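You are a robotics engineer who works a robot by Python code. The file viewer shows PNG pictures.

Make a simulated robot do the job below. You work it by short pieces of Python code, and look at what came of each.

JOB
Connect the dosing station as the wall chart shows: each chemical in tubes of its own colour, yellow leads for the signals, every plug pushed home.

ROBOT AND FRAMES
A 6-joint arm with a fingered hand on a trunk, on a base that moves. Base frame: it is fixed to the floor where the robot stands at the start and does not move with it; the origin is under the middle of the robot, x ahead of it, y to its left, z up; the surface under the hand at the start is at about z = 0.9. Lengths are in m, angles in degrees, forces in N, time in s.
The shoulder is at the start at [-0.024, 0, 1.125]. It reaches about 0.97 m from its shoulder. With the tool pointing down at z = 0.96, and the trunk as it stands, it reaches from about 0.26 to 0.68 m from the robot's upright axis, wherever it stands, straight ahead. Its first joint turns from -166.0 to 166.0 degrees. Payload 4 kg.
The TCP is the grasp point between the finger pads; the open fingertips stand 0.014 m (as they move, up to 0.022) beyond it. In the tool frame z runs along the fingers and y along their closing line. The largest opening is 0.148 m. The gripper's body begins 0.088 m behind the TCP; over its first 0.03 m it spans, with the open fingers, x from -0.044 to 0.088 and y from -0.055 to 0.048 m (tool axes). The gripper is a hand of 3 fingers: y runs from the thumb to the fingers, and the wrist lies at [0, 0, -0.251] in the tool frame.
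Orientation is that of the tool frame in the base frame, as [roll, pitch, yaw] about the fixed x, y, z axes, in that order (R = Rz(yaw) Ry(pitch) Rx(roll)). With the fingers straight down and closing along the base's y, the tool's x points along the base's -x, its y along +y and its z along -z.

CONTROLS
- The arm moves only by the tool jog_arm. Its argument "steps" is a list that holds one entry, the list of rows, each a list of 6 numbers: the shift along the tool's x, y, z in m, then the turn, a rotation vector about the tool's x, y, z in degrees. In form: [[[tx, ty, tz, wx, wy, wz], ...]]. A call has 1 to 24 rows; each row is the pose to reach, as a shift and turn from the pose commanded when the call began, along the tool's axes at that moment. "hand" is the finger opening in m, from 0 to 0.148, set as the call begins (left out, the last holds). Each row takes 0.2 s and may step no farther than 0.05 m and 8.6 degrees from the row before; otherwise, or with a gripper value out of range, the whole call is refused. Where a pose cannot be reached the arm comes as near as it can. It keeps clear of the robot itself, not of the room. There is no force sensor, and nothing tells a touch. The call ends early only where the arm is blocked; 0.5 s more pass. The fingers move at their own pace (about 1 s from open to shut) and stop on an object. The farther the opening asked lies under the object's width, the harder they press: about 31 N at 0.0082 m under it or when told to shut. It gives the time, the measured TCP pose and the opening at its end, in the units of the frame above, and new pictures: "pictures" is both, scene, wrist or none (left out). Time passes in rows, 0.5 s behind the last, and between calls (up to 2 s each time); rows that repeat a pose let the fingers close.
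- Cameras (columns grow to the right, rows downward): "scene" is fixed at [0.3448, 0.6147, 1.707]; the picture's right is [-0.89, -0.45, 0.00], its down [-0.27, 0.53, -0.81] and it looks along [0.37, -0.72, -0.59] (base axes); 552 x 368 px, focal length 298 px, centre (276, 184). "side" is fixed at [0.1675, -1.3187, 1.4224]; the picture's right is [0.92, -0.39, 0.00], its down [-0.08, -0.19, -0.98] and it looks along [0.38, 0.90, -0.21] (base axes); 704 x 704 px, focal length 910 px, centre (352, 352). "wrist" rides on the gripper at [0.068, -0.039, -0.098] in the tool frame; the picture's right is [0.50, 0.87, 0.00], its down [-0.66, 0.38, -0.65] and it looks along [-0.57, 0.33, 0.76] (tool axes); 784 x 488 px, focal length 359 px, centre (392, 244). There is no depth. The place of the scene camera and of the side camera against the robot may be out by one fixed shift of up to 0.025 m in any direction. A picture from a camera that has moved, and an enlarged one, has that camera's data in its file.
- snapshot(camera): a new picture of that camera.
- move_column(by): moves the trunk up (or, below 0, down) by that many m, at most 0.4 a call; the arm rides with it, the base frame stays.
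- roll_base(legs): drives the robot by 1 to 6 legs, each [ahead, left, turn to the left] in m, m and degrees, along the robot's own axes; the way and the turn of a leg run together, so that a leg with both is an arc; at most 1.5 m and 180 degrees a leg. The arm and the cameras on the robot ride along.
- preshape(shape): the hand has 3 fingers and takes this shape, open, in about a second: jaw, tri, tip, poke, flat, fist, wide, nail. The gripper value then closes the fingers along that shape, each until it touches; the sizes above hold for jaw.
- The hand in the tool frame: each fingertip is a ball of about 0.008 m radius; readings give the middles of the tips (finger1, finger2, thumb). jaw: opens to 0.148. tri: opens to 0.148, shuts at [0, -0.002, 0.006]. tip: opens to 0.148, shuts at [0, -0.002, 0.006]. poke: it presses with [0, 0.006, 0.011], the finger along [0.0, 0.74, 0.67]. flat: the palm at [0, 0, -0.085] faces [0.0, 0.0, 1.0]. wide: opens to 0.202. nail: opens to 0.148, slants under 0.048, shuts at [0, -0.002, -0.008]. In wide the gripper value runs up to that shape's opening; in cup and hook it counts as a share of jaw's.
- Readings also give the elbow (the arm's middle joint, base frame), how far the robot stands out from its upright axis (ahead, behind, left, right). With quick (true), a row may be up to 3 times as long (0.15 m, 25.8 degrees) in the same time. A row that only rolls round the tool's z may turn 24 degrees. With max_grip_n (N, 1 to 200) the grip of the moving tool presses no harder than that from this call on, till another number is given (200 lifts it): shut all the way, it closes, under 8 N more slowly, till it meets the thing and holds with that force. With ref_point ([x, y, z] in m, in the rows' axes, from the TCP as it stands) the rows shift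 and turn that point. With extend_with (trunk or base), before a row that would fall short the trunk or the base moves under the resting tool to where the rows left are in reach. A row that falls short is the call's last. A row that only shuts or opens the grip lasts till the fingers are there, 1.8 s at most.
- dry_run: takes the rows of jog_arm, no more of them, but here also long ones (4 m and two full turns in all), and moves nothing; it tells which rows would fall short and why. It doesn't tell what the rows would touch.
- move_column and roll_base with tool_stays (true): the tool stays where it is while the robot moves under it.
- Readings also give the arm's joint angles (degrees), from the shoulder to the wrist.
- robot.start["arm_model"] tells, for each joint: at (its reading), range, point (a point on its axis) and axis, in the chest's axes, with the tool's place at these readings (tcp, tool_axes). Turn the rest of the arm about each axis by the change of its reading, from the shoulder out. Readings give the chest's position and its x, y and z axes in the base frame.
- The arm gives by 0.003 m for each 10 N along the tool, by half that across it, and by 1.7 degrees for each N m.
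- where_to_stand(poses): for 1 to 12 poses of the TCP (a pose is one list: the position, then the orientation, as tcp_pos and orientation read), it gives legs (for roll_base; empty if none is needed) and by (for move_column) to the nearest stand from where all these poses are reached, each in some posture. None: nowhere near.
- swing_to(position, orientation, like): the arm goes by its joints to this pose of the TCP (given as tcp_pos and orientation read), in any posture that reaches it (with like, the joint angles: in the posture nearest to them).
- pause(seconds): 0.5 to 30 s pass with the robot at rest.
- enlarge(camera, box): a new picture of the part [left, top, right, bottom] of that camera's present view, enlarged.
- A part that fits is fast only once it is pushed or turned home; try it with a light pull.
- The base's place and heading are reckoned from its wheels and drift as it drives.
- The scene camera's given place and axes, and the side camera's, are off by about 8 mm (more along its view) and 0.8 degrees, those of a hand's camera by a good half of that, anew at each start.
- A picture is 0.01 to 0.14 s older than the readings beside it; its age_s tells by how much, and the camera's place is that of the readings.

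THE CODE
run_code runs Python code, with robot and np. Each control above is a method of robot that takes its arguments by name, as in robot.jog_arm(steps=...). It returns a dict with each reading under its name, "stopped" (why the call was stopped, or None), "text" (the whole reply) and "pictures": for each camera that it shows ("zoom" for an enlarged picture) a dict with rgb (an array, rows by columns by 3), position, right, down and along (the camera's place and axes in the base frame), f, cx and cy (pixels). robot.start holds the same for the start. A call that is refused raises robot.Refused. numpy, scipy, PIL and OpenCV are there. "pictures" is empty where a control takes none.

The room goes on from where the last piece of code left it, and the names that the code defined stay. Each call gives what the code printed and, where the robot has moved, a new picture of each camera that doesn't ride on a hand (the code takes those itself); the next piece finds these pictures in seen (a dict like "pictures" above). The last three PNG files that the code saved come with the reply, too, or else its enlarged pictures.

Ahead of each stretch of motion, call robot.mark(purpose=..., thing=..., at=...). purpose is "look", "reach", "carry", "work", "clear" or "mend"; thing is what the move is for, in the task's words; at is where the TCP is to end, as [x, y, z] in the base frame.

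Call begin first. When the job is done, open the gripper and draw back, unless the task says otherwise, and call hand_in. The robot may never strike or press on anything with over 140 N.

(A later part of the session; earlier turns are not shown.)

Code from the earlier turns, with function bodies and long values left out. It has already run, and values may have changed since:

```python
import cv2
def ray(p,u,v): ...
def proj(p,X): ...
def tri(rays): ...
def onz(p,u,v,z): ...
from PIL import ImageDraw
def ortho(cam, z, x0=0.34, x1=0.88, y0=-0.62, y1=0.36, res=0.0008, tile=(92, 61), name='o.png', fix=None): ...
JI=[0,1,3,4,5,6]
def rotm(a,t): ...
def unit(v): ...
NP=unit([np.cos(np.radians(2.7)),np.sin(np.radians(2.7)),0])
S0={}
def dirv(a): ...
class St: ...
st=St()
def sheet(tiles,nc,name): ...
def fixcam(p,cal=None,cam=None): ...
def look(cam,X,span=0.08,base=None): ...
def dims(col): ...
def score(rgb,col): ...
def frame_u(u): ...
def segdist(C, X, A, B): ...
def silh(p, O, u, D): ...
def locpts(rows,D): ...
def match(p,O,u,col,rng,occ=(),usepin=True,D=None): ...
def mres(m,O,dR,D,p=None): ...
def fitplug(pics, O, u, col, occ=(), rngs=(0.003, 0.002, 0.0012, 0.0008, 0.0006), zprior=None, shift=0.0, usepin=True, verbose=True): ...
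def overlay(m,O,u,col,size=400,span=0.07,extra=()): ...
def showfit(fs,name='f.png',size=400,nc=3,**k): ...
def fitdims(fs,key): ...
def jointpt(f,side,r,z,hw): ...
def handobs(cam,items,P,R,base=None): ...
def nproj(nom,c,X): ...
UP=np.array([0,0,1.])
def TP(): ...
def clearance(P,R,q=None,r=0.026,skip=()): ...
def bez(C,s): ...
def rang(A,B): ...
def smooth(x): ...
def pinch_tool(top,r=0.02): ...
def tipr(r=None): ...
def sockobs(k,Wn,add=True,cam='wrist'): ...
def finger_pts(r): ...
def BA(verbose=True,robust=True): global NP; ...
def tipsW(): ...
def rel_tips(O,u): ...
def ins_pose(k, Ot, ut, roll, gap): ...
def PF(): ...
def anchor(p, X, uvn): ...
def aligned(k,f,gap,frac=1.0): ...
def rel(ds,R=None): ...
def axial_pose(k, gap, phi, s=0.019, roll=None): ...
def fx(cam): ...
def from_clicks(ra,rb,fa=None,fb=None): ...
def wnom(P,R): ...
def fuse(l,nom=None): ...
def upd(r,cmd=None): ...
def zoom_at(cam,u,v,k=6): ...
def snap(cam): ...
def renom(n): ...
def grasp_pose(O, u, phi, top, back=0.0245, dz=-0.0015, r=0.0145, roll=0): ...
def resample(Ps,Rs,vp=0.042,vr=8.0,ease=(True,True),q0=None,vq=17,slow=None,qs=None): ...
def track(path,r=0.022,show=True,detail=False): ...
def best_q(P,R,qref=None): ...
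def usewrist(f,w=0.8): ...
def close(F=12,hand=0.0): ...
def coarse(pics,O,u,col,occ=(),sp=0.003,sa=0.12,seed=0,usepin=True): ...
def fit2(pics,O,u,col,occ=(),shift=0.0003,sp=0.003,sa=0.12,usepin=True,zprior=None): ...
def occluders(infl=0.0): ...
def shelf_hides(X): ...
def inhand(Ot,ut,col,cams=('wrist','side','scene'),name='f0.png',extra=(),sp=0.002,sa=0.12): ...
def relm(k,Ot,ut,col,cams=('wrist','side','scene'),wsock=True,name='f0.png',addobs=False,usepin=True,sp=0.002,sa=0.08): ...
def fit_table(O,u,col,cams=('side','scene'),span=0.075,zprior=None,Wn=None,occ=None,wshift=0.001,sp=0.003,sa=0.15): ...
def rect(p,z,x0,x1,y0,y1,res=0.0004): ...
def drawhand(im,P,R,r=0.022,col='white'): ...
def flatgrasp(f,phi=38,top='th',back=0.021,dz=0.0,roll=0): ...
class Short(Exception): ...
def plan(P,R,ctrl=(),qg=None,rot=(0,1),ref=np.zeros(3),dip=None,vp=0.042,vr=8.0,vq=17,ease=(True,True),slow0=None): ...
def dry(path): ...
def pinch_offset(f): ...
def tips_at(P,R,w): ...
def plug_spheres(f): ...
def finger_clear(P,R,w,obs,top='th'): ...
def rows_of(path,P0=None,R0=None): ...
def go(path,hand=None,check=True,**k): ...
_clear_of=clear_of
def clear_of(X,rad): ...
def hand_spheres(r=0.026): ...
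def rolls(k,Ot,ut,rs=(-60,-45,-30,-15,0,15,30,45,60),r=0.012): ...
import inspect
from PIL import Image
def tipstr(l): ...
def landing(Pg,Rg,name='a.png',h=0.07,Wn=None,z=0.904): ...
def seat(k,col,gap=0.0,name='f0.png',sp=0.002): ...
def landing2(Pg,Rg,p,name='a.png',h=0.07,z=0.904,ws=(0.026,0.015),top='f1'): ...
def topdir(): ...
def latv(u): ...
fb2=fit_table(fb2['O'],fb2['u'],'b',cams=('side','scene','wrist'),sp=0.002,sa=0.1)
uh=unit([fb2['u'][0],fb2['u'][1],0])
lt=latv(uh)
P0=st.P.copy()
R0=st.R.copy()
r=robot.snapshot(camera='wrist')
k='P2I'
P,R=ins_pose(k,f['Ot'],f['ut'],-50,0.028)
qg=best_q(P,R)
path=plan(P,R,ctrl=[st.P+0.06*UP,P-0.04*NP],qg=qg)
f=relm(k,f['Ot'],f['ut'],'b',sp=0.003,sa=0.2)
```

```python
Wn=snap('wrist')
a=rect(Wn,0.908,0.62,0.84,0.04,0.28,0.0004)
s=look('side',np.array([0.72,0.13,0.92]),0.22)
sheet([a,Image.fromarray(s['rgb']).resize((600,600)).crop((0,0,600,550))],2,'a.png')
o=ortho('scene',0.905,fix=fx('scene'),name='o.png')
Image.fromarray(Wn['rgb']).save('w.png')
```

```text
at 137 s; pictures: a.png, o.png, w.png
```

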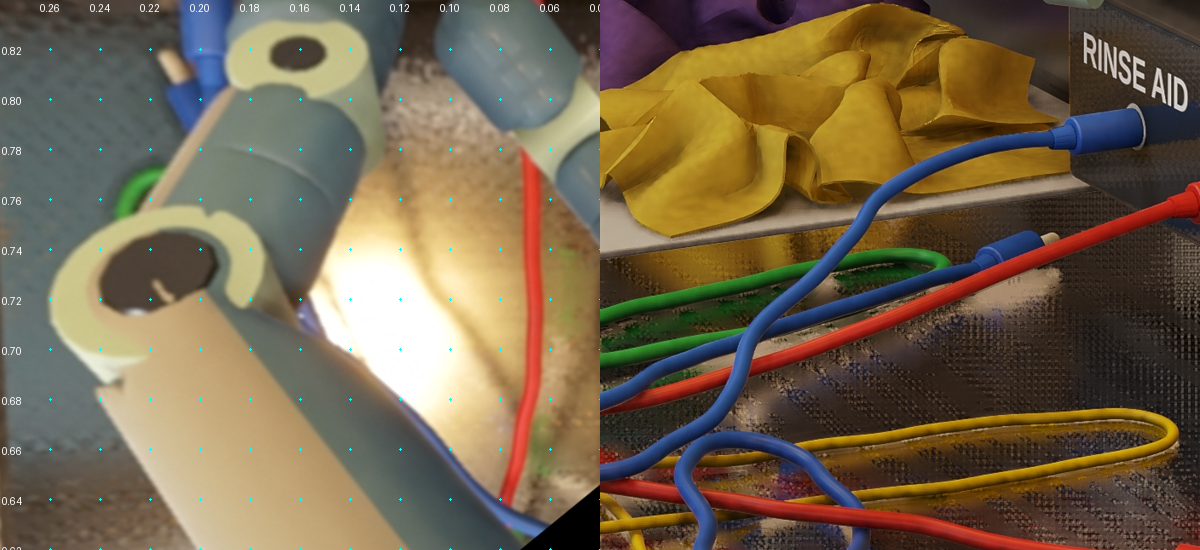

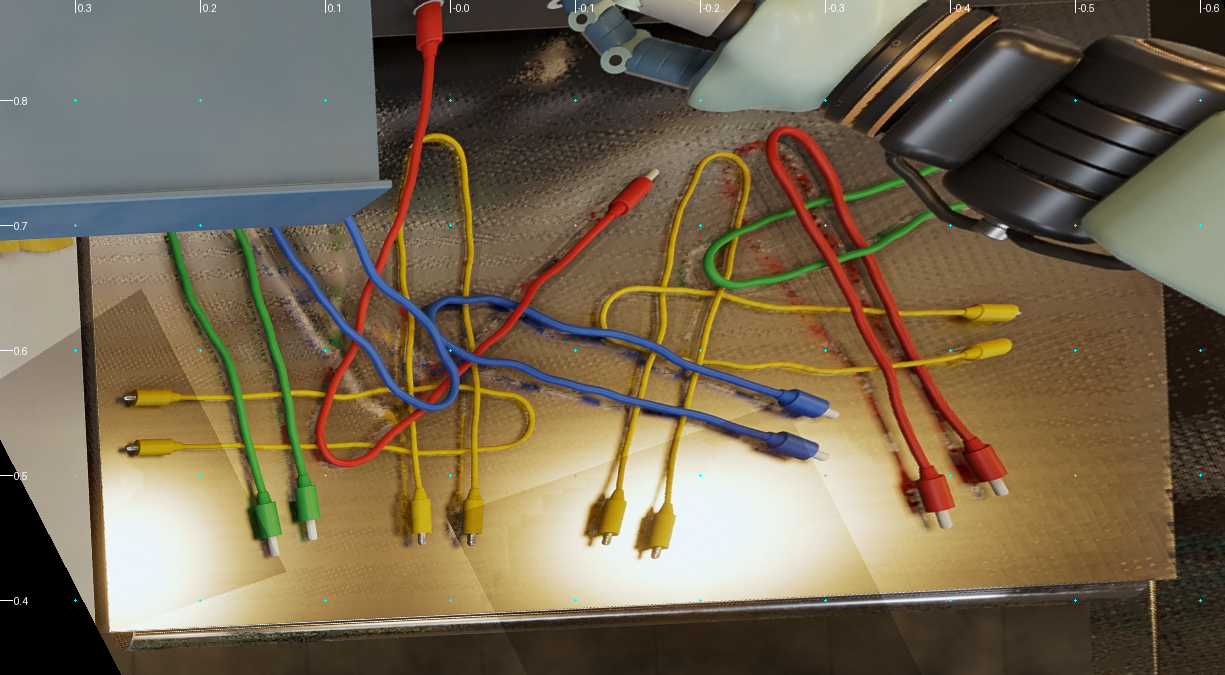

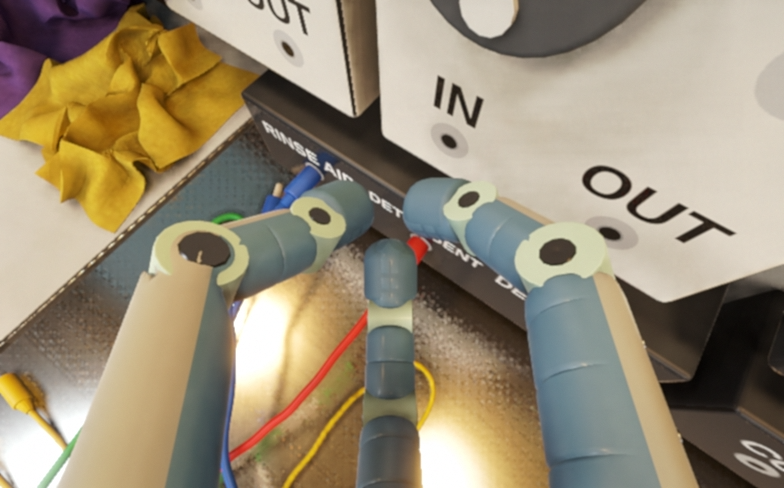

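```python
fb=fit_table(np.array([0.807,0.207,0.908]),dirv(33),'b',cams=('side','wrist'),Wn=Wn,zprior=0.908)
showfit([fb],'f.png',480,2)
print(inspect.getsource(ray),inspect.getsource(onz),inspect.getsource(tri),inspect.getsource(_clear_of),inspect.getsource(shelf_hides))
# RINSE tube from the side view, with a guessed y
ks=s['rgb'].shape[1]/600
for (px,py),y in zip([(450,135),(360,152),(290,185),(250,235),(180,305),(145,355),(115,410)],[0.163,0.160,0.15,0.135,0.11,0.085,0.06]):
    o_,d_=ray(s,px*ks,py*ks) if isinstance(ray(s,0,0),tuple) else (s['position'],ray(s,px*ks,py*ks))
    X=o_+d_*(y-o_[1])/d_[1];print(np.round(X,3))
```

```text
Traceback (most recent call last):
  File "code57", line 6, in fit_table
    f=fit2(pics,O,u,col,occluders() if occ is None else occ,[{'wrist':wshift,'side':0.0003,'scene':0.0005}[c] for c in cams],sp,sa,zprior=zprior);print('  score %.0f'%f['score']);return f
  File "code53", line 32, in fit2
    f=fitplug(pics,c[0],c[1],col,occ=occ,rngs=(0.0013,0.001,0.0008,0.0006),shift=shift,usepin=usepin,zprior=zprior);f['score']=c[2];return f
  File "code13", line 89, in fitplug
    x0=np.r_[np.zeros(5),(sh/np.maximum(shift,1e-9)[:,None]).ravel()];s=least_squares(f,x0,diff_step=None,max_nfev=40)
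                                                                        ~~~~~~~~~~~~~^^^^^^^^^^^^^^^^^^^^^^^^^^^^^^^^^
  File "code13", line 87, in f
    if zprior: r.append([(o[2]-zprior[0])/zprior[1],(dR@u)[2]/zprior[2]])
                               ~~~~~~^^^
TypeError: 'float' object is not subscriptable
at 137 s; pictures: 737_zoom.png, 738_zoom.png
```

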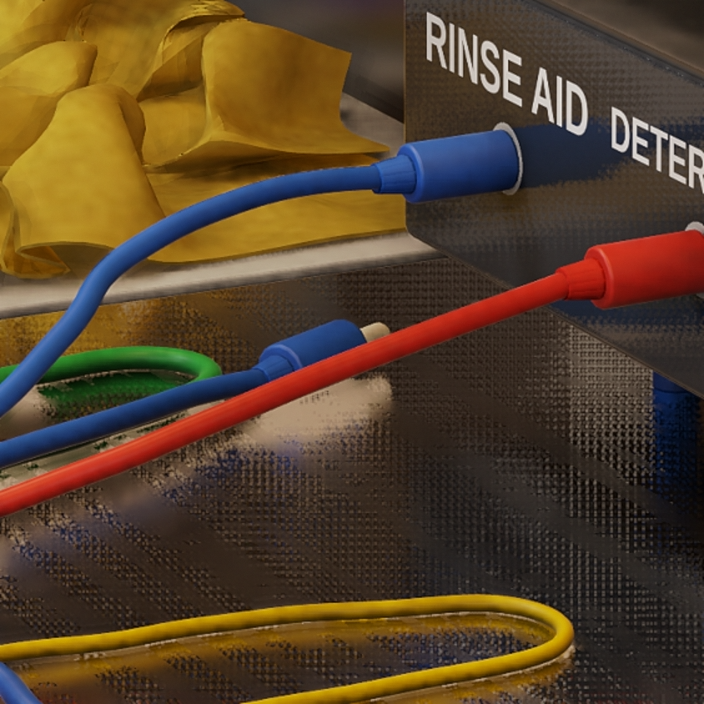

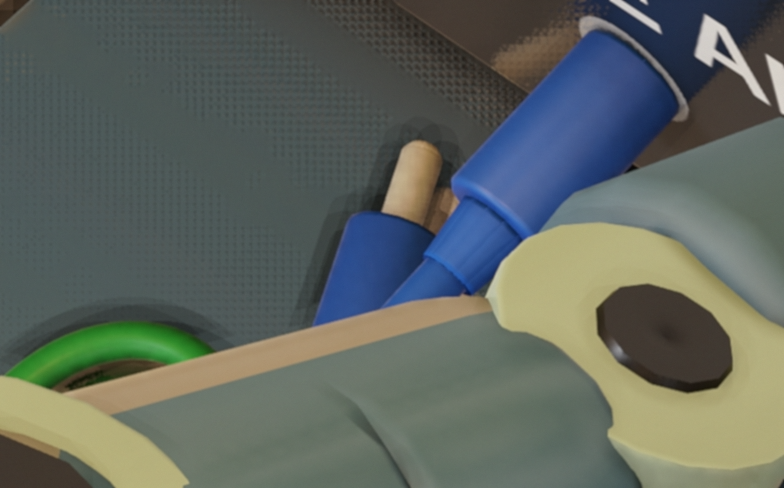

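```python
ZP=(0.908,0.0005,0.02)
fb=fit_table(np.array([0.807,0.207,0.908]),dirv(33),'b',cams=('side','wrist'),Wn=Wn,zprior=ZP)
showfit([fb],'f.png',480,2)
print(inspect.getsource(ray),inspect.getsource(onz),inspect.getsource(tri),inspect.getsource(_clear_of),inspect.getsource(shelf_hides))
```

```text
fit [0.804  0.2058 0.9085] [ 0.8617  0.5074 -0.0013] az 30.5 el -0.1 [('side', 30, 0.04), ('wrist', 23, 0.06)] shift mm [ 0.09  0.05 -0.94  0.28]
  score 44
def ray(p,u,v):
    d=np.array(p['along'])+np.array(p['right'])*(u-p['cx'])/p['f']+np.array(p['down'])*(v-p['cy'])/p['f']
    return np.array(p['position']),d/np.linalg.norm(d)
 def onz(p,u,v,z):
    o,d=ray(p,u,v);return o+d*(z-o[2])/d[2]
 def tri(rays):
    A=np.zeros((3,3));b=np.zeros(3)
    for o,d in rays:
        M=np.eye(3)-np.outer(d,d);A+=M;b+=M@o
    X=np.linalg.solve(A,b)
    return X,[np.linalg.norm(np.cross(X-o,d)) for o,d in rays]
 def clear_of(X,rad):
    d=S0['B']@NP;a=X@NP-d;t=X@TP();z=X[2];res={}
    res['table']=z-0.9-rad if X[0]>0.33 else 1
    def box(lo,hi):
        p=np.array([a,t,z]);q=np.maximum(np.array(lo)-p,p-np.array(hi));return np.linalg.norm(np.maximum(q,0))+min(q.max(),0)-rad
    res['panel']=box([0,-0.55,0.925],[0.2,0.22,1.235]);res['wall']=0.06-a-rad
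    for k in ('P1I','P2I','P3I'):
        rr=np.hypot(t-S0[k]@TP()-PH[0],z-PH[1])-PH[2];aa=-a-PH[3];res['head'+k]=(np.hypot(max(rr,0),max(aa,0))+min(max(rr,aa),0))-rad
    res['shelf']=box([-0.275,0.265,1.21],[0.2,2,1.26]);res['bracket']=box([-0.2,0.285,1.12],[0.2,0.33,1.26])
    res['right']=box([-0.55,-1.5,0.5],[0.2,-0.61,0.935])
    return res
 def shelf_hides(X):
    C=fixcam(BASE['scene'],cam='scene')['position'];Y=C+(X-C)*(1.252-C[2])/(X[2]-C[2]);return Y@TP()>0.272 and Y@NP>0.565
at 137 s; pictures: f.png
```

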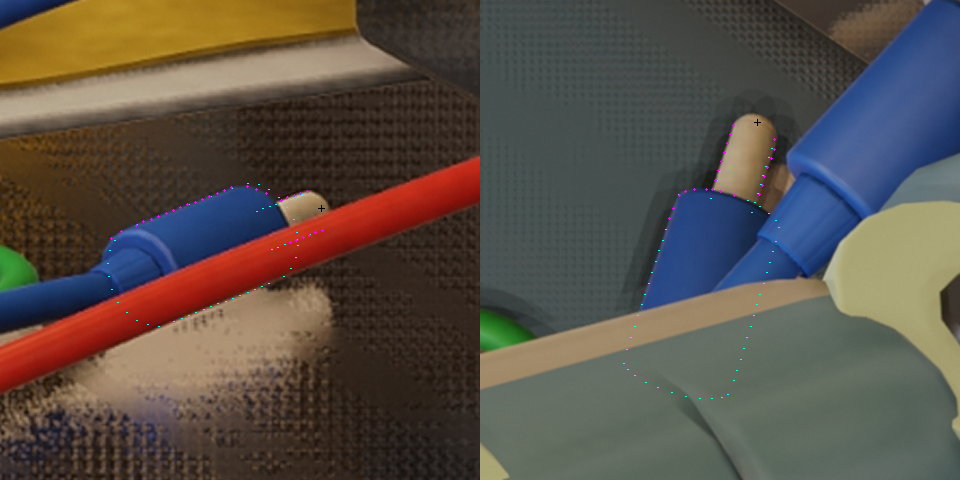

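```python
def grasp_az(f,az,phi,back,dz=0.0,top='f1'):
    uh=unit([f['u'][0],f['u'][1],0]);C=f['O']-back*uh;u=dirv(az)
    return flatgrasp(dict(O=C+back*u,u=u,col=f['col']),phi,top,back=back,dz=dz)
Pg,Rg=grasp_az(fb,23,45,0.019);uh=dirv(23);lt=latv(uh)
Pw=Pg+0.028*lt-0.028*uh+0.028*UP
st.target=None
qg=best_q(Pw,Rg);print(qg[JI],best_q(Pg,Rg)[JI])
path=plan(Pw,Rg,ctrl=[st.P-0.04*NP,Pw+0.09*UP-0.01*uh],qg=qg,rot=(0,0.85));qs,bad,worst=track(path,r=0.02)
print(clearance(Pg,Rg,best_q(Pg,Rg),r=0.02))
```

```text
[-26.7202  46.3023  78.034  127.2461  -6.1912 -67.3151] [-23.89    52.709   69.469  155.0042  -6.3937 -96.7959]
 rows 10 q end [-27.  46.  78. 127.  -6. -67.] min|J6| 2 bad [] clear {'headP2I': (0.0246, 'f1dip', 0), 'tubeRINSE': (0.0052, 'f2dip', 8), 'plugRINSE': (0.028, 'f2tip', 7), 'table': (0.0234, 'f2tip', 9)}
{'table': (-0.0046, 'f2tip'), 'panel': (0.0103, 'f1tip'), 'plugRINSE': (0.0234, 'f1pip'), 'tubeRINSE': (0.0105, 'f2prox')}
at 137 s; pictures: none, as the robot has not moved
```

```python
robot.mark(purpose='mend',thing='blue tube plug for PUMP 2 IN',at=list(map(float,Pg)))
go(path,hand=0.025)
Wn=snap('wrist')
fb=fit_table(fb['O'],fb['u'],'b',cams=('side','wrist'),Wn=Wn,zprior=ZP,sp=0.002,sa=0.08)
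showfit([fb],'f.png',480,2)
usewrist(fb)
Pg,Rg=grasp_az(fb,23,45,0.019)
landing2(Pg,Rg,Wn,h=0.07,ws=(0.025,0.015))
Image.fromarray(look('side',st.P-0.03*uh,0.2)['rgb']).save('s.png')
print([j['range'] for j in robot.start['arm_model']['joints']] if 'joints' in robot.start['arm_model'] else robot.start['arm_model'])
```

```text
t 138.9 tcp [0.7522 0.2123 0.9442] err mm [-0.5  0.6 -0.1] deg 0.42 w 0.025 q [-26.7  46.5  77.6 128.7  -6.2 -68.3]
 fit [0.8036 0.2065 0.9082] [0.8635 0.5043 0.0031] az 30.3 el 0.2 [('side', 29, 0.03), ('wrist', 31, 0.07)] shift mm [ 0.07  0.   -0.71 -0.01]
  score 48
{'at': [25.12, 20.29, 0.0, 104.67, 4.32, 48.22, -117.81], 'range': [[-164.0, 164.0], [-84.0, 118.0], [0.0, 0.0], [2.0, 147.0], [-164.0, 164.0], [-115.0, 115.0], [-172.0, 172.0]], 'point': [[0.03, 0.0, -0.1675], [0.03, 0.0, 0.0], [0.0653, -0.0165, 0.1053], [0.1799, -0.0703, 0.338], [0.2817, -0.118, 0.3057], [0.456, -0.1997, 0.1711], [0.4653, -0.1997, 0.1017]], 'axis': [[0.0, 0.0, -1.0], [0.4245, 0.9054, 0.0], [0.0, 0.0, 0.0], [0.4245, 0.9054, 0.0], [0.742, -0.3479, -0.5731], [0.4624, 0.8845, 0.0617], [0.1324, 0.0, -0.9912]], 'slides': [False, False, False, False, False, False, False], 'tcp': [0.4892, -0.1998, -0.0774], 'tool_axes': [[-0.9912, 0.0, -0.1324], [0.0, 1.0, 0.0], [0.1324, 0.0, -0.9912]]}
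at 139 s; pictures: scene, side, f.png, a.png, s.png
```

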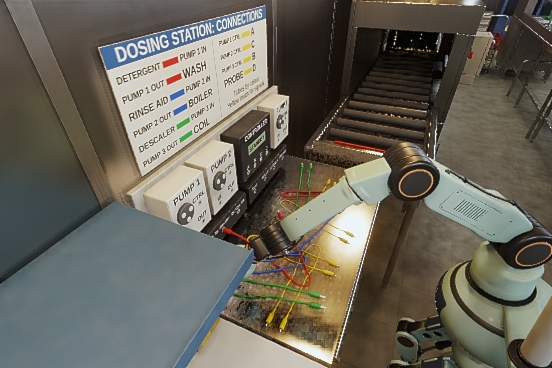

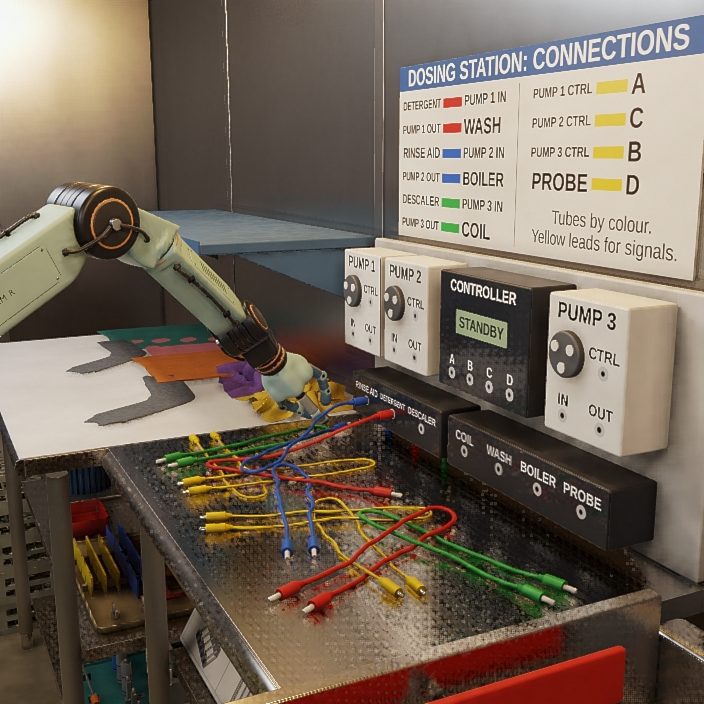

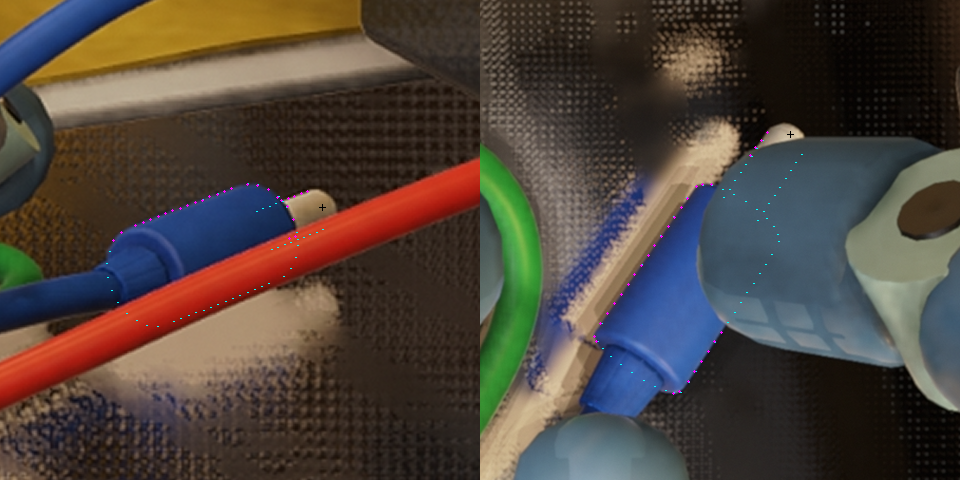

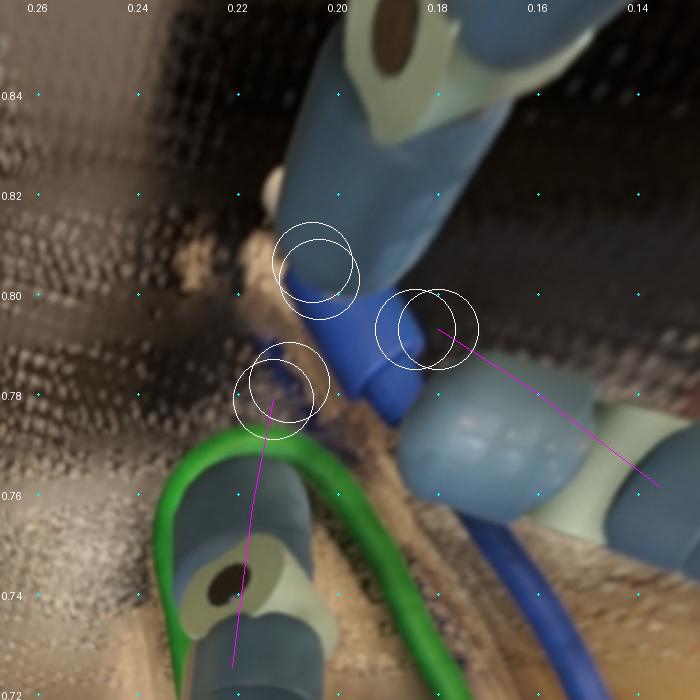

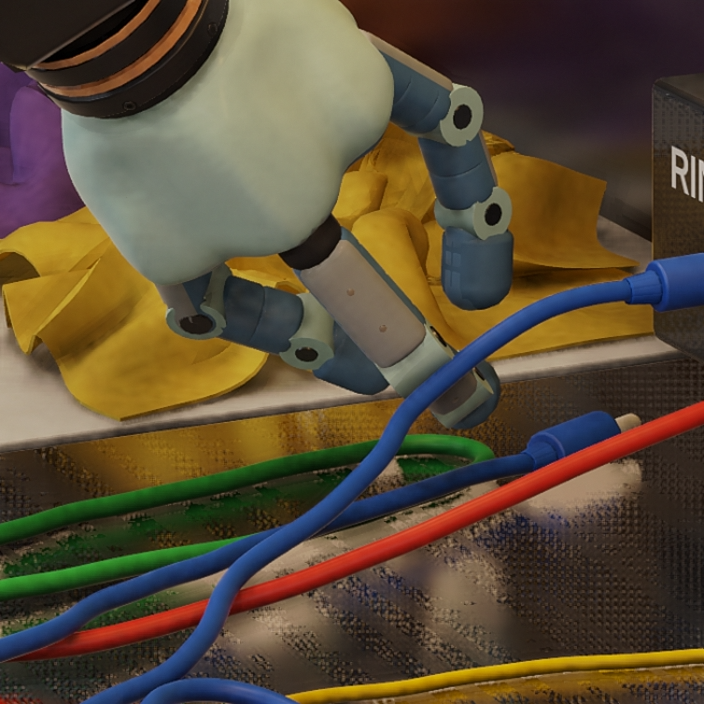

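```python
Pg,Rg=grasp_az(fb,19,45,0.0175);uh=dirv(19);lt=latv(uh)
Po=Pg+0.0032*UP
robot.mark(purpose='reach',thing='blue tube plug for PUMP 2 IN',at=list(map(float,Pg)))
path=plan(Po,Rg,ctrl=[Pg+0.018*UP+0.022*lt-0.002*uh,Pg+0.02*UP+0.002*uh,Pg+0.02*UP+0.002*uh],vp=0.014,rot=(0,0.6));track(path,r=0.02,detail=True)
go(path)
print(tipstr(st.r),np.round(tipsW(),4))
fb2=fit_table(fb['O'],fb['u'],'b',cams=('side','wrist'),zprior=ZP,sp=0.002,sa=0.08)
showfit([fb2],'f.png',480,2);print(rel_tips(fb2['O'],fb2['u']))
Image.fromarray(look('side',st.P-0.03*uh,0.2)['rgb']).save('s.png')
```

```text
[0.7567 0.2132 0.9423] [-27.  47.  77. 129.  -7. -69.] [ 0.65  0.27 -0.71]
   [0.7651 0.2134 0.94  ] [-27.  48.  74. 134.  -7. -73.] [ 0.66  0.27 -0.71]
   [0.7761 0.211  0.9375] [-26.  50.  72. 139.  -9. -78.] [ 0.66  0.26 -0.71]
   [0.7859 0.2054 0.9355] [-26.  51.  69. 140. -10. -79.] [ 0.67  0.24 -0.71]
   [0.791  0.1993 0.9298] [-25.  52.  69. 139. -10. -77.] [ 0.67  0.23 -0.71]
   [0.7907 0.1985 0.9229] [-25.  53.  69. 136.  -9. -75.] [ 0.67  0.23 -0.71]
   [0.7903 0.1983 0.9195] [-25.  53.  69. 135.  -9. -73.] [ 0.67  0.23 -0.71]
 rows 7 q end [-25.  53.  69. 135.  -9. -73.] min|J6| 7 bad [] clear {'table': (-0.0014, 'f2tip', 6), 'tubeRINSE': (-0.0023, 'f2pip', 1), 'panel': (0.0082, 'f1tip', 4), 'plugRINSE': (0.0209, 'f2dip', 3)}
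 t 140.7 tcp [0.791  0.1991 0.9208] err mm [0.7 0.8 1.4] deg 0.16 w 0.0253 q [-25.1  53.   68.  137.   -9.6 -75.6]
f1 r 20.6 t -0.3 z  6.6 | f2 r 20.5 t  0.3 z  6.4 | th r 19.6 t  0.5 z  4.7 [[0.809  0.2057 0.9308]
 [0.794  0.1815 0.9089]
 [0.7823 0.2143 0.9109]]
 fit [0.8045 0.2082 0.9081] [0.8671 0.498  0.0058] az 29.9 el 0.3 [('side', 15, 0.04), ('wrist', 46, 0.04)] shift mm [ 0.01 -0.08 -0.66  0.07]
  score 50
[[2.8, -4.4, 22.7], [-22.4, -17.9, 1.0], [-16.3, 16.4, 2.9]]
at 141 s; pictures: scene, side, f.png, s.png
```

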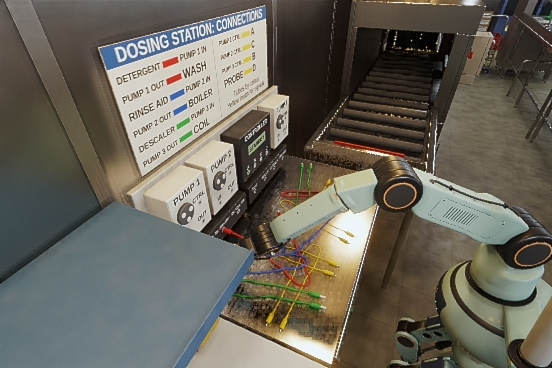

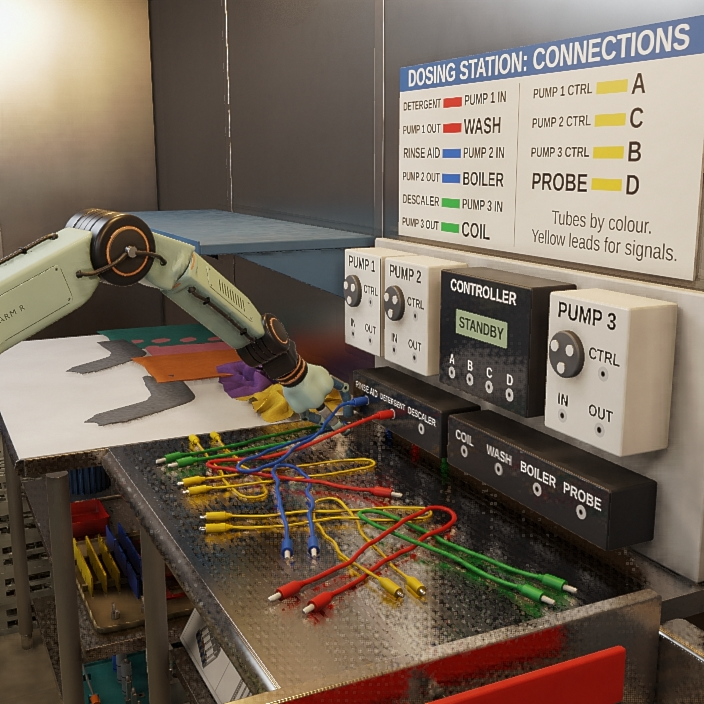

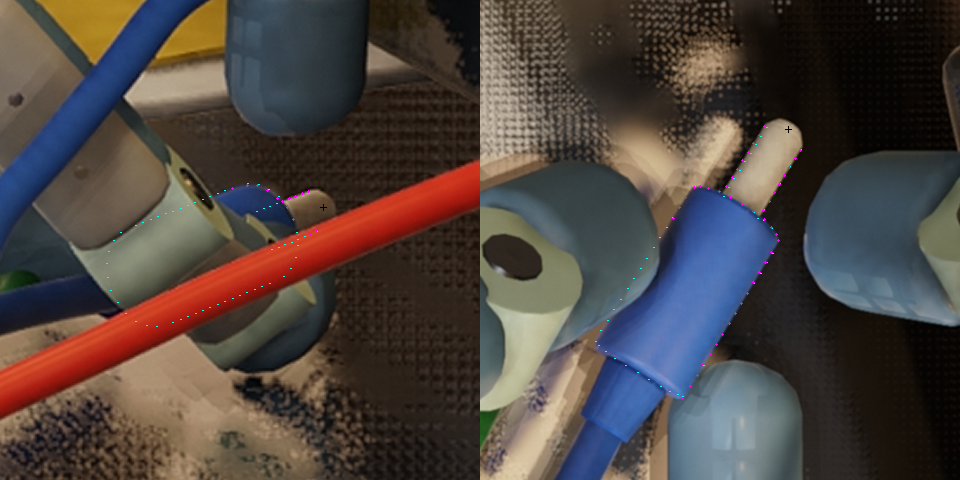

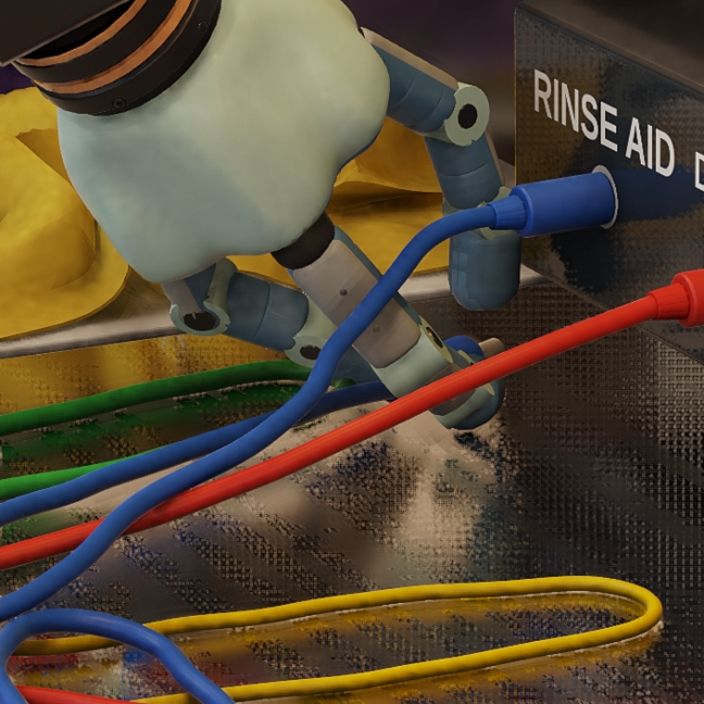

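```python
def colmask(rgb,col):
    r,g,b=[rgb[...,i].astype(float) for i in range(3)];s=r+g+b+20
    if col=='g': return np.clip(((g-np.maximum(r,b))/s-0.06)/0.06,0,1)
    if col=='b': return np.clip(((b-np.maximum(r,g))/s-0.08)/0.06,0,1)
    if col=='r': return np.clip(((r-np.maximum(g,b))/s-0.2)/0.1,0,1)
    if col=='y': return np.clip(((np.minimum(r,g*1.25)-b)/s-0.3)/0.08,0,1)
def tubeline(p,X,az,col,L=0.03,Wd=0.012,z=None,rad=None,name=None):
    rad=rad or (0.002 if col=='y' else 0.003);z=z or 0.9005+rad
    u=dirv(az);l=latv(u);a=np.linspace(-L,L,13);b=np.arange(-Wd,Wd,0.0001)
    G=np.array([X[0],X[1],z])+a[:,None,None]*u+b[None,:,None]*l;q=(proj(p,G)-0.5).astype(np.float32)
    m=colmask(cv2.remap(p['rgb'],q[...,0],q[...,1],cv2.INTER_LINEAR),col);pts=[]
    d=unit(np.array([X[0],X[1],z])-p['position']);wexp=2*rad*np.hypot(d@l,d[2])/abs(d[2])
    for i in range(len(a)):
        on=m[i]>0.5
        if not on.any(): continue
        e=np.flatnonzero(np.diff(np.r_[0,on,0]));runs=[(b[e[j]],b[e[j+1]-1]) for j in range(0,len(e),2)]
        runs=[r for r in runs if r[1]-r[0]>0.5*wexp]
        if not runs: continue
        r=min(runs,key=lambda r:abs(r[0]+r[1]))
        c=r[1]-wexp/2 if d@l>0 else r[0]+wexp/2   # far edge: the near side merges with the reflection
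        pts.append((a[i],c,r[1]-r[0],(r[0]+r[1])/2))
    pts=np.array(pts);return pts,u,l,np.array([X[0],X[1],z]),wexp
def tubefit(p,X,az,col,L=0.02,**k):
    pts,u,l,X0,wexp=tubeline(p,X,az,col,L,**k);c=np.polyfit(pts[:,0],pts[:,1],1)
    print('  tube',np.round(pts[:,1]*1e3,1),'w',np.round(np.median(pts[:,2])*1e3,1),'exp %.1f'%(wexp*1e3))
    return X0+c[1]*l,az+np.degrees(np.arctan(c[0]))
p=look('scene',np.array([0.66,0.21,0.9035]),0.12)
T0,taz=tubefit(p,[0.672,0.218],12,'g',0.02);print(T0,taz)
a=rect(p,0.9035,0.60,0.72,0.15,0.27,0.0002);d=ImageDraw.Draw(a);d.line([a.T(T0-0.03*dirv(taz)),a.T(T0+0.03*dirv(taz))],fill='magenta');a.save('a.png')
```

```text
tube [-4.1 -4.  -3.8 -3.5 -3.2 -2.7 -2.3 -2.1 -2.  -1.9 -1.7 -1.6 -1.2] w 7.5 exp 6.9
[0.6726 0.2154 0.9035] 16.298544745175132
at 141 s; pictures: a.png
```

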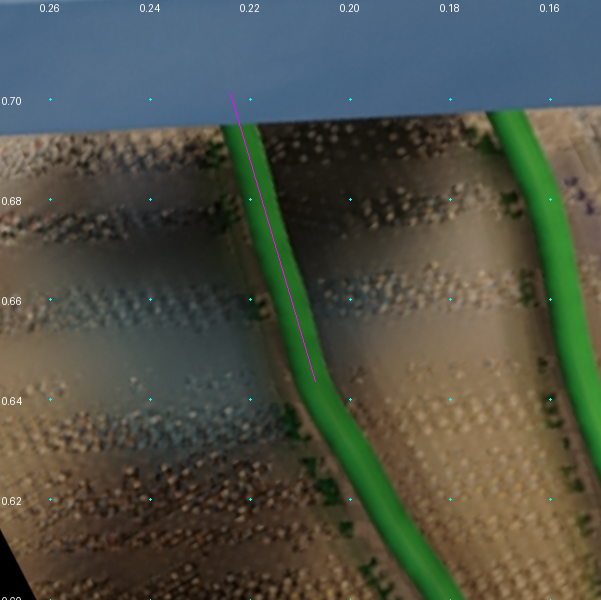

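```python
P0=st.P.copy();R0=st.R.copy()
go([(P0-d*UP+0.0005*uh,R0) for d in (0.001,0.002,0.003,0.0035)],hand=0.009,max_grip_n=6)
print(tipstr(st.r),np.round(tipsW(),4))
f=inhand(st.R.T@(fb2['O']-st.P),st.R.T@fb2['u'],'b',name='f0.png');print(pinch_offset(f))
def over(f,T,az,h,back=None):
    # hand pose that holds the plug level, its pinch over point T of a tube that runs along az, h above resting on it
    back=back or -pinch_offset(f)[1]*1e-3
    R=rotm(UP,np.radians(az)-np.arctan2(f['u'][1],f['u'][0]))@st.R
    C=np.array([T[0],T[1],T[2]+(T[2]-0.9005)+dims(f['col'])['Rb']+h])
    return C-R@(f['Ot']-back*f['ut']),R
T1=T0+0.022*dirv(taz)
P,R=over(f,T1,taz,0.008)
po=pinch_offset(f)
if po[0]<3 and po[1]>-23.5:
    robot.mark(purpose='carry',thing='blue tube plug onto the green tube, for a deeper grip',at=list(map(float,P)))
    qg=best_q(P,R);path=plan(P,R,ctrl=[st.P+0.016*UP+0.012*lt-0.004*uh,P+0.006*UP+0.03*dirv(taz)],qg=qg,vp=0.025,rot=(0.2,1));qs,bad,worst=track(path,r=0.014)
    if not bad:
        go(path);print(tipstr(st.r))
        f=inhand(f['Ot'],f['ut'],'b',name='f1.png');print(pinch_offset(f))
```

```text
t 141.8 tcp [0.789  0.199  0.9182] err mm [-2.4 -0.3  0.8] deg 0.13 w 0.0134 q [-25.1  53.2  68.2 135.5  -9.3 -74. ]
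f1 r  9.3 t  0.9 z  2.0 | f2 r 14.8 t -2.1 z  5.6 | th r 13.8 t  0.4 z  4.9 [[0.7969 0.2007 0.9233]
 [0.7935 0.1859 0.9103]
 [0.784  0.2101 0.9101]]
 fit [0.8064 0.2072 0.9061] [ 0.8654  0.4998 -0.0342] az 30.0 el -2.0 [('wrist', 24, 0.08), ('side', 10, 0.18)] shift mm [ 0.04 -0.01 -0.24  0.08]
 in hand [0.0054 0.0006 0.0221] [0.6747 0.169  0.7185] phi 44.1 tips [[-12.1, -0.8, 16.8], [-22.0, -12.0, 3.4], [-18.1, 13.7, 3.3]] score 32
(np.float64(3.3193835173238617), np.float64(-20.063585274156996))
at 142 s; pictures: scene, side, f0.png
```

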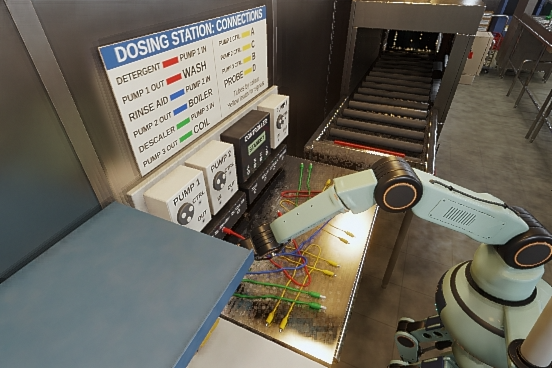

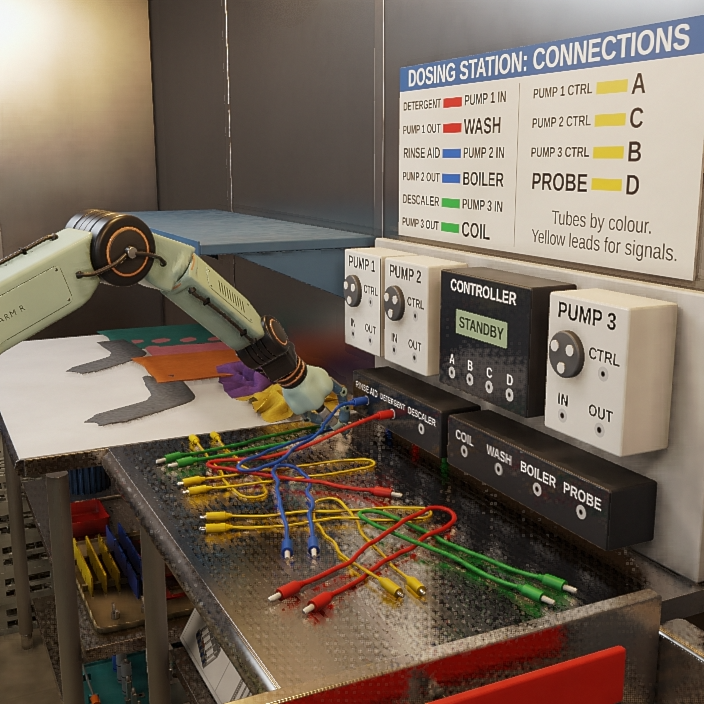

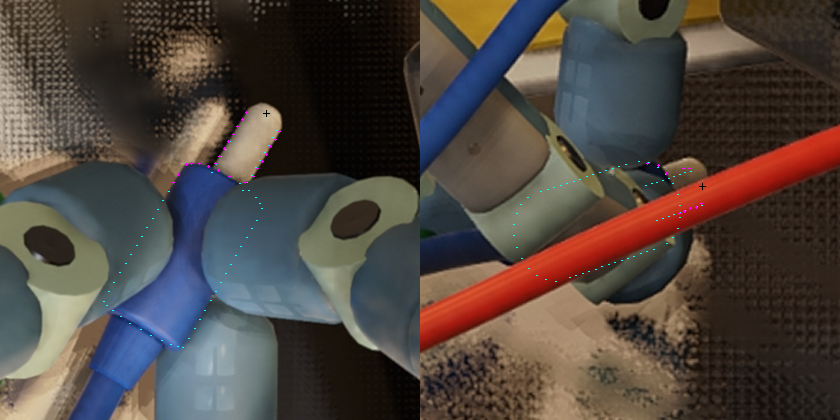

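```python
f=fit_table(np.array([0.8055,0.208,0.908]),fb2['u'],'b',cams=('wrist',),zprior=(0.908,0.0002,0.01),sp=0.001,sa=0.05)
def attach(f):
    f['Ot']=st.R.T@(f['O']-st.P);f['ut']=st.R.T@f['u'];return f
attach(f);print(rel_tips(f['O'],f['u']),pinch_offset(f))
P,R=over(f,T1,taz,0.008)
robot.mark(purpose='carry',thing='blue tube plug onto the green tube, for a deeper grip',at=list(map(float,P)))
qg=best_q(P,R);path=plan(P+0.002*UP,R,ctrl=[st.P+0.018*UP+0.012*lt-0.004*uh,P+0.008*UP+0.03*dirv(taz)],qg=qg,vp=0.025,rot=(0.2,1));qs,bad,worst=track(path,r=0.014)
if not bad:
    go(path);print(tipstr(st.r))
    f=inhand(f['Ot'],f['ut'],'b',name='f1.png');print(pinch_offset(f))
```

```text
fit [0.8052 0.2079 0.908 ] [ 0.8656  0.5007 -0.0017] az 30.0 el -0.1 [('wrist', 25, 0.08)] shift mm [-0.04 -0.01]
  score 29
[[-10.9, -2.0, 15.3], [-21.2, -13.3, 2.2], [-17.3, 12.5, 2.0]] (np.float64(2.1502940280973917), np.float64(-19.246708072153897))
 rows 7 q end [-35.  44.  85.  94. -24. -15.] min|J6| 9 bad [] clear {'table': (0.0063, 'f2tip', 0), 'panel': (0.0202, 'f1tip', 0), 'tubeRINSE': (-0.0079, 'f2pip', 1)}
 t 143.5 tcp [0.6955 0.2229 0.9337] err mm [ 1.2  0.8 -0.3] deg 0.42 w 0.0114 q [-35.3  44.5  85.5  93.1 -23.8 -14.9]
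f1 r  7.7 t  0.4 z  4.6 | f2 r 13.7 t -2.1 z  6.2 | th r 15.6 t -0.3 z  6.3
 fit [0.7141 0.228  0.9216] [0.9427 0.3336 0.0003] az 19.5 el 0.0 [('wrist', 25, 0.12), ('side', 20, 0.16)] shift mm [-0.06  0.02  0.27 -0.27]
 in hand [ 0.0058 -0.0005  0.022 ] [0.7121 0.1345 0.689 ] phi 46.4 tips [[-10.9, -1.1, 14.4], [-21.5, -11.4, 4.2], [-17.2, 14.6, 2.0]] score 34
(np.float64(2.9599816730484756), np.float64(-19.356020167238956))
at 144 s; pictures: scene, side, f1.png
```

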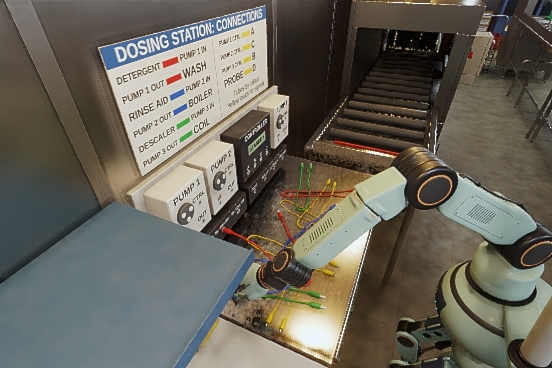

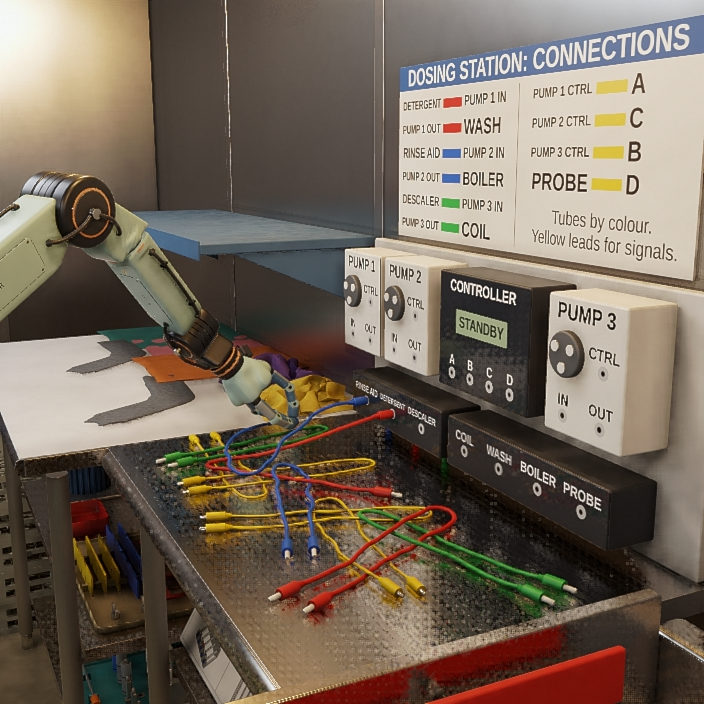

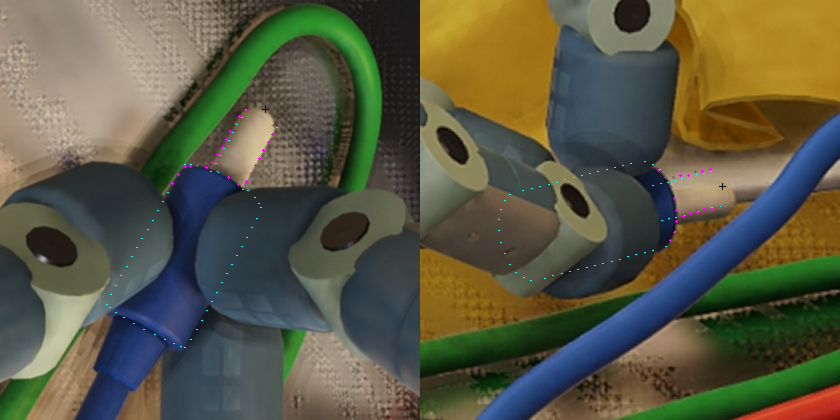

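```python
u3=unit(dirv(19.5)+[0,0,-0.13]);f=inhand(st.R.T@(f['O']-0.0012*UP-st.P),st.R.T@u3,'b',name='f1.png',sp=0.001,sa=0.05);print(pinch_offset(f))
Wn=st.Wn
a=rect(Wn,0.9035,0.66,0.78,0.17,0.29,0.0002);d=ImageDraw.Draw(a);d.line([a.T(T0-0.03*dirv(taz)),a.T(T0+0.09*dirv(taz))],fill='magenta')
d.line([a.T(f['O']),a.T(f['O']-0.026*f['u'])],fill='white',width=3);a.save('a.png')
```

```text
fit [0.7141 0.228  0.9216] [ 0.9413  0.3375 -0.0016] az 19.7 el -0.1 [('wrist', 24, 0.1), ('side', 21, 0.23)] shift mm [-0.07  0.03  0.31 -0.28]
 in hand [ 0.0057 -0.0004  0.022 ] [0.7124 0.13   0.6896] phi 46.4 tips [[-10.9, -1.0, 14.4], [-21.5, -11.2, 4.2], [-17.1, 14.8, 1.9]] score 33
(np.float64(2.9379860700118816), np.float64(-19.339103346494884))
at 144 s; pictures: f1.png, a.png
```

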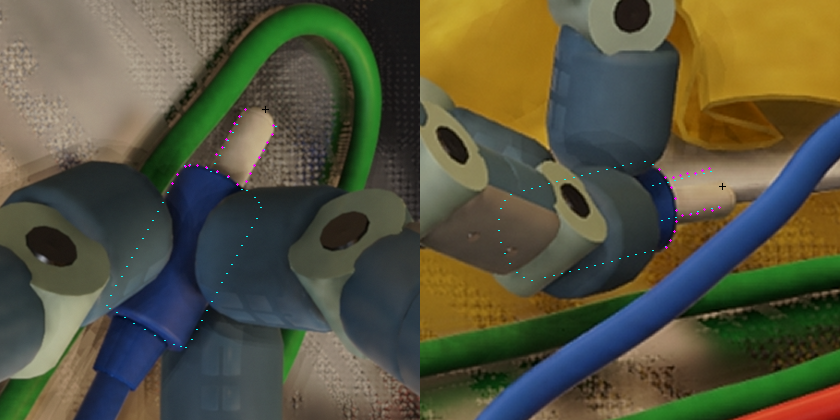

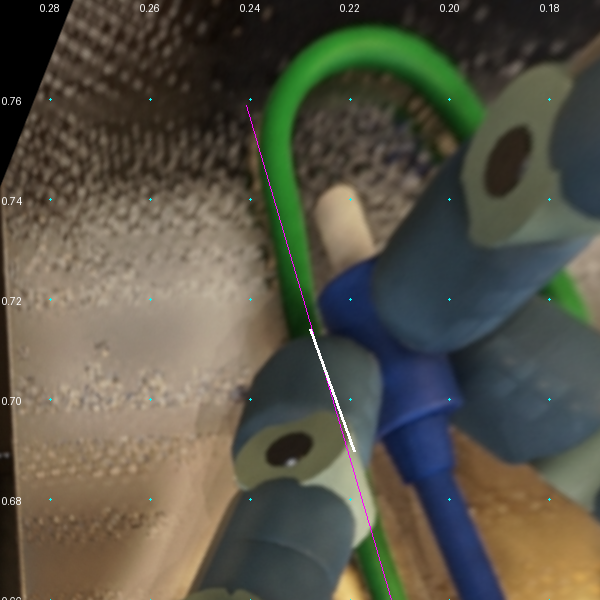

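```python
lt=latv(dirv(19))
go([(st.P+0.002*lt-0.003*UP,st.R),(st.P+0.002*lt-0.0075*UP,st.R)])
print(tipstr(st.r),np.round(tipsW(),4))
O2=f['O']+0.002*lt;O2[2]=0.9142;u2=dirv(19)
P,R=grasp_pose(O2,u2,36,'f1',back=0.020,dz=0.9085-0.9142,r=0.0168)
path=plan(P,R,vp=0.005,vr=5,ease=(False,False));track(path,r=0.017)
go(path,hand=0.018)
print(tipstr(st.r),np.round(tipsW(),4))
f=inhand(st.R.T@(O2-st.P),st.R.T@u2,'b',name='f1.png',sp=0.002,sa=0.1);print(pinch_offset(f))
```

```text
t 144.4 tcp [0.6949 0.2231 0.9254] err mm [ 0.  -1.7 -0.8] deg 0.04 w 0.0114 q [-35.3  45.4  85.3  91.5 -23.8 -13.1]
f1 r  7.7 t  0.4 z  4.6 | f2 r 13.7 t -2.1 z  6.2 | th r 15.6 t -0.3 z  6.3 [[0.7036 0.2236 0.9277]
 [0.697  0.2103 0.9175]
 [0.6924 0.2363 0.9152]]
 rows 4 q end [-32.  45.  94.  33. -23.  33.] min|J6| 21 bad [] clear {'table': (-0.002, 'f2tip', 3)}
 t 145.6 tcp [0.6959 0.2242 0.9184] err mm [0.1 0.4 0.5] deg 0.23 w 0.0184 q [-31.7  44.8  94.3  33.4 -22.9  33.1]
f1 r 13.2 t -1.3 z  4.9 | f2 r 15.9 t -2.4 z  6.6 | th r 17.5 t  0.2 z  5.4 [[0.7066 0.2292 0.9262]
 [0.7025 0.2107 0.9097]
 [0.6903 0.2384 0.9084]]
 fit [0.7175 0.2351 0.9134] [0.8807 0.473  0.0264] az 28.2 el 1.5 [('wrist', 36, 0.11), ('side', 23, 0.09)] shift mm [ 0.06 -0.02 -0.06  0.4 ]
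 in hand [0.0103 0.0022 0.0224] [0.6016 0.1613 0.7823] phi 38.5 tips [[-12.1, -0.0, 13.2], [-24.9, -14.4, -3.0], [-22.5, 15.8, -4.4]] score 50
(np.float64(-3.7331625999533466), np.float64(-23.70247196845554))
at 146 s; pictures: scene, side, f1.png
```

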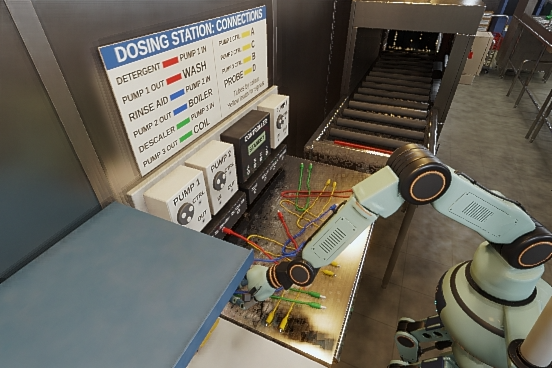

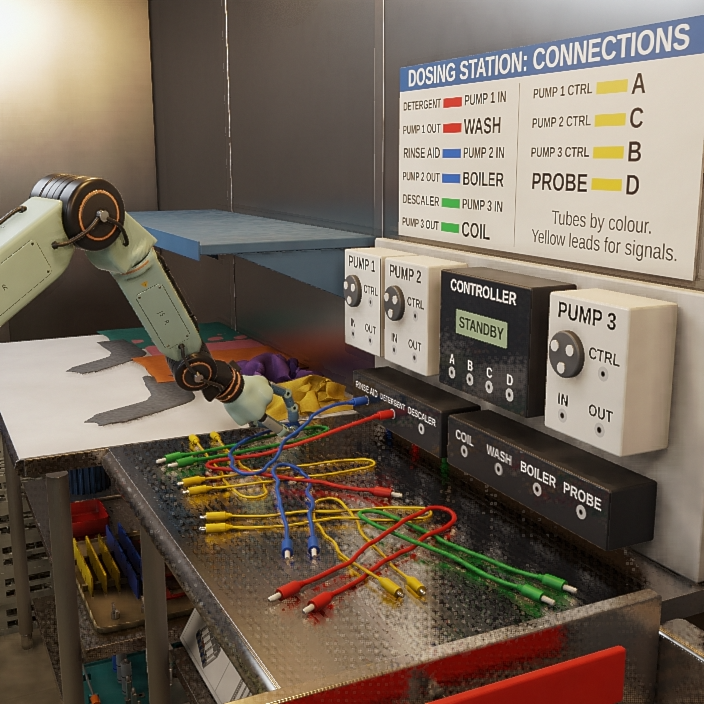

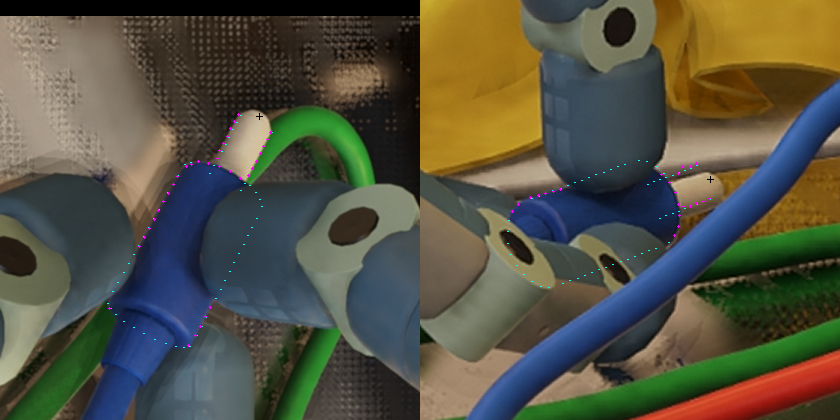

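```python
usewrist(f)
u2=unit([f['u'][0],f['u'][1],0])
P,R=grasp_pose(f['O'],dirv(26),35,'f1',back=0.0185,dz=0.9088-f['O'][2],r=0.019)
path=plan(P,R,vp=0.003,vr=4,ease=(True,False));track(path,r=0.017)
go(path,hand=0.023)
print(tipstr(st.r),np.round(tipsW(),4))
f=inhand(st.R.T@(f['O']-st.P),st.R.T@f['u'],'b',name='f0.png',sp=0.002,sa=0.1);print(pinch_offset(f))
```

```text
rows 4 q end [-29.  45.  94.  13. -21.  47.] min|J6| 21 bad [] clear {'table': (-0.0014, 'f2tip', 0)}
 t 147.7 tcp [0.7014 0.2282 0.9201] err mm [-1.   0.5  1. ] deg 0.15 w 0.0226 q [-29.2  45.   93.9  12.8 -21.   46.8]
f1 r 12.4 t  0.1 z  3.5 | f2 r 18.4 t -2.7 z  5.9 | th r 20.2 t -0.7 z  6.5 [[0.7105 0.2325 0.9283]
 [0.7098 0.213  0.9111]
 [0.6932 0.2432 0.9076]]
 fit [0.712  0.24   0.9118] [0.6488 0.7602 0.0328] az 49.5 el 1.9 [('wrist', 8, 0.12), ('side', 6, 0.09)] shift mm [-0.    0.   -0.01 -0.01]
 in hand [ 0.0044 -0.0044  0.0168] [ 0.6789 -0.0685  0.731 ] phi 43.0 tips [[-6.2, -3.7, 16.7], [-21.9, -15.8, -0.0], [-9.9, 16.4, -3.8]] score 11
(np.float64(-1.9420981085156865), np.float64(-15.912349459884265))
at 148 s; pictures: scene, side, f0.png
```

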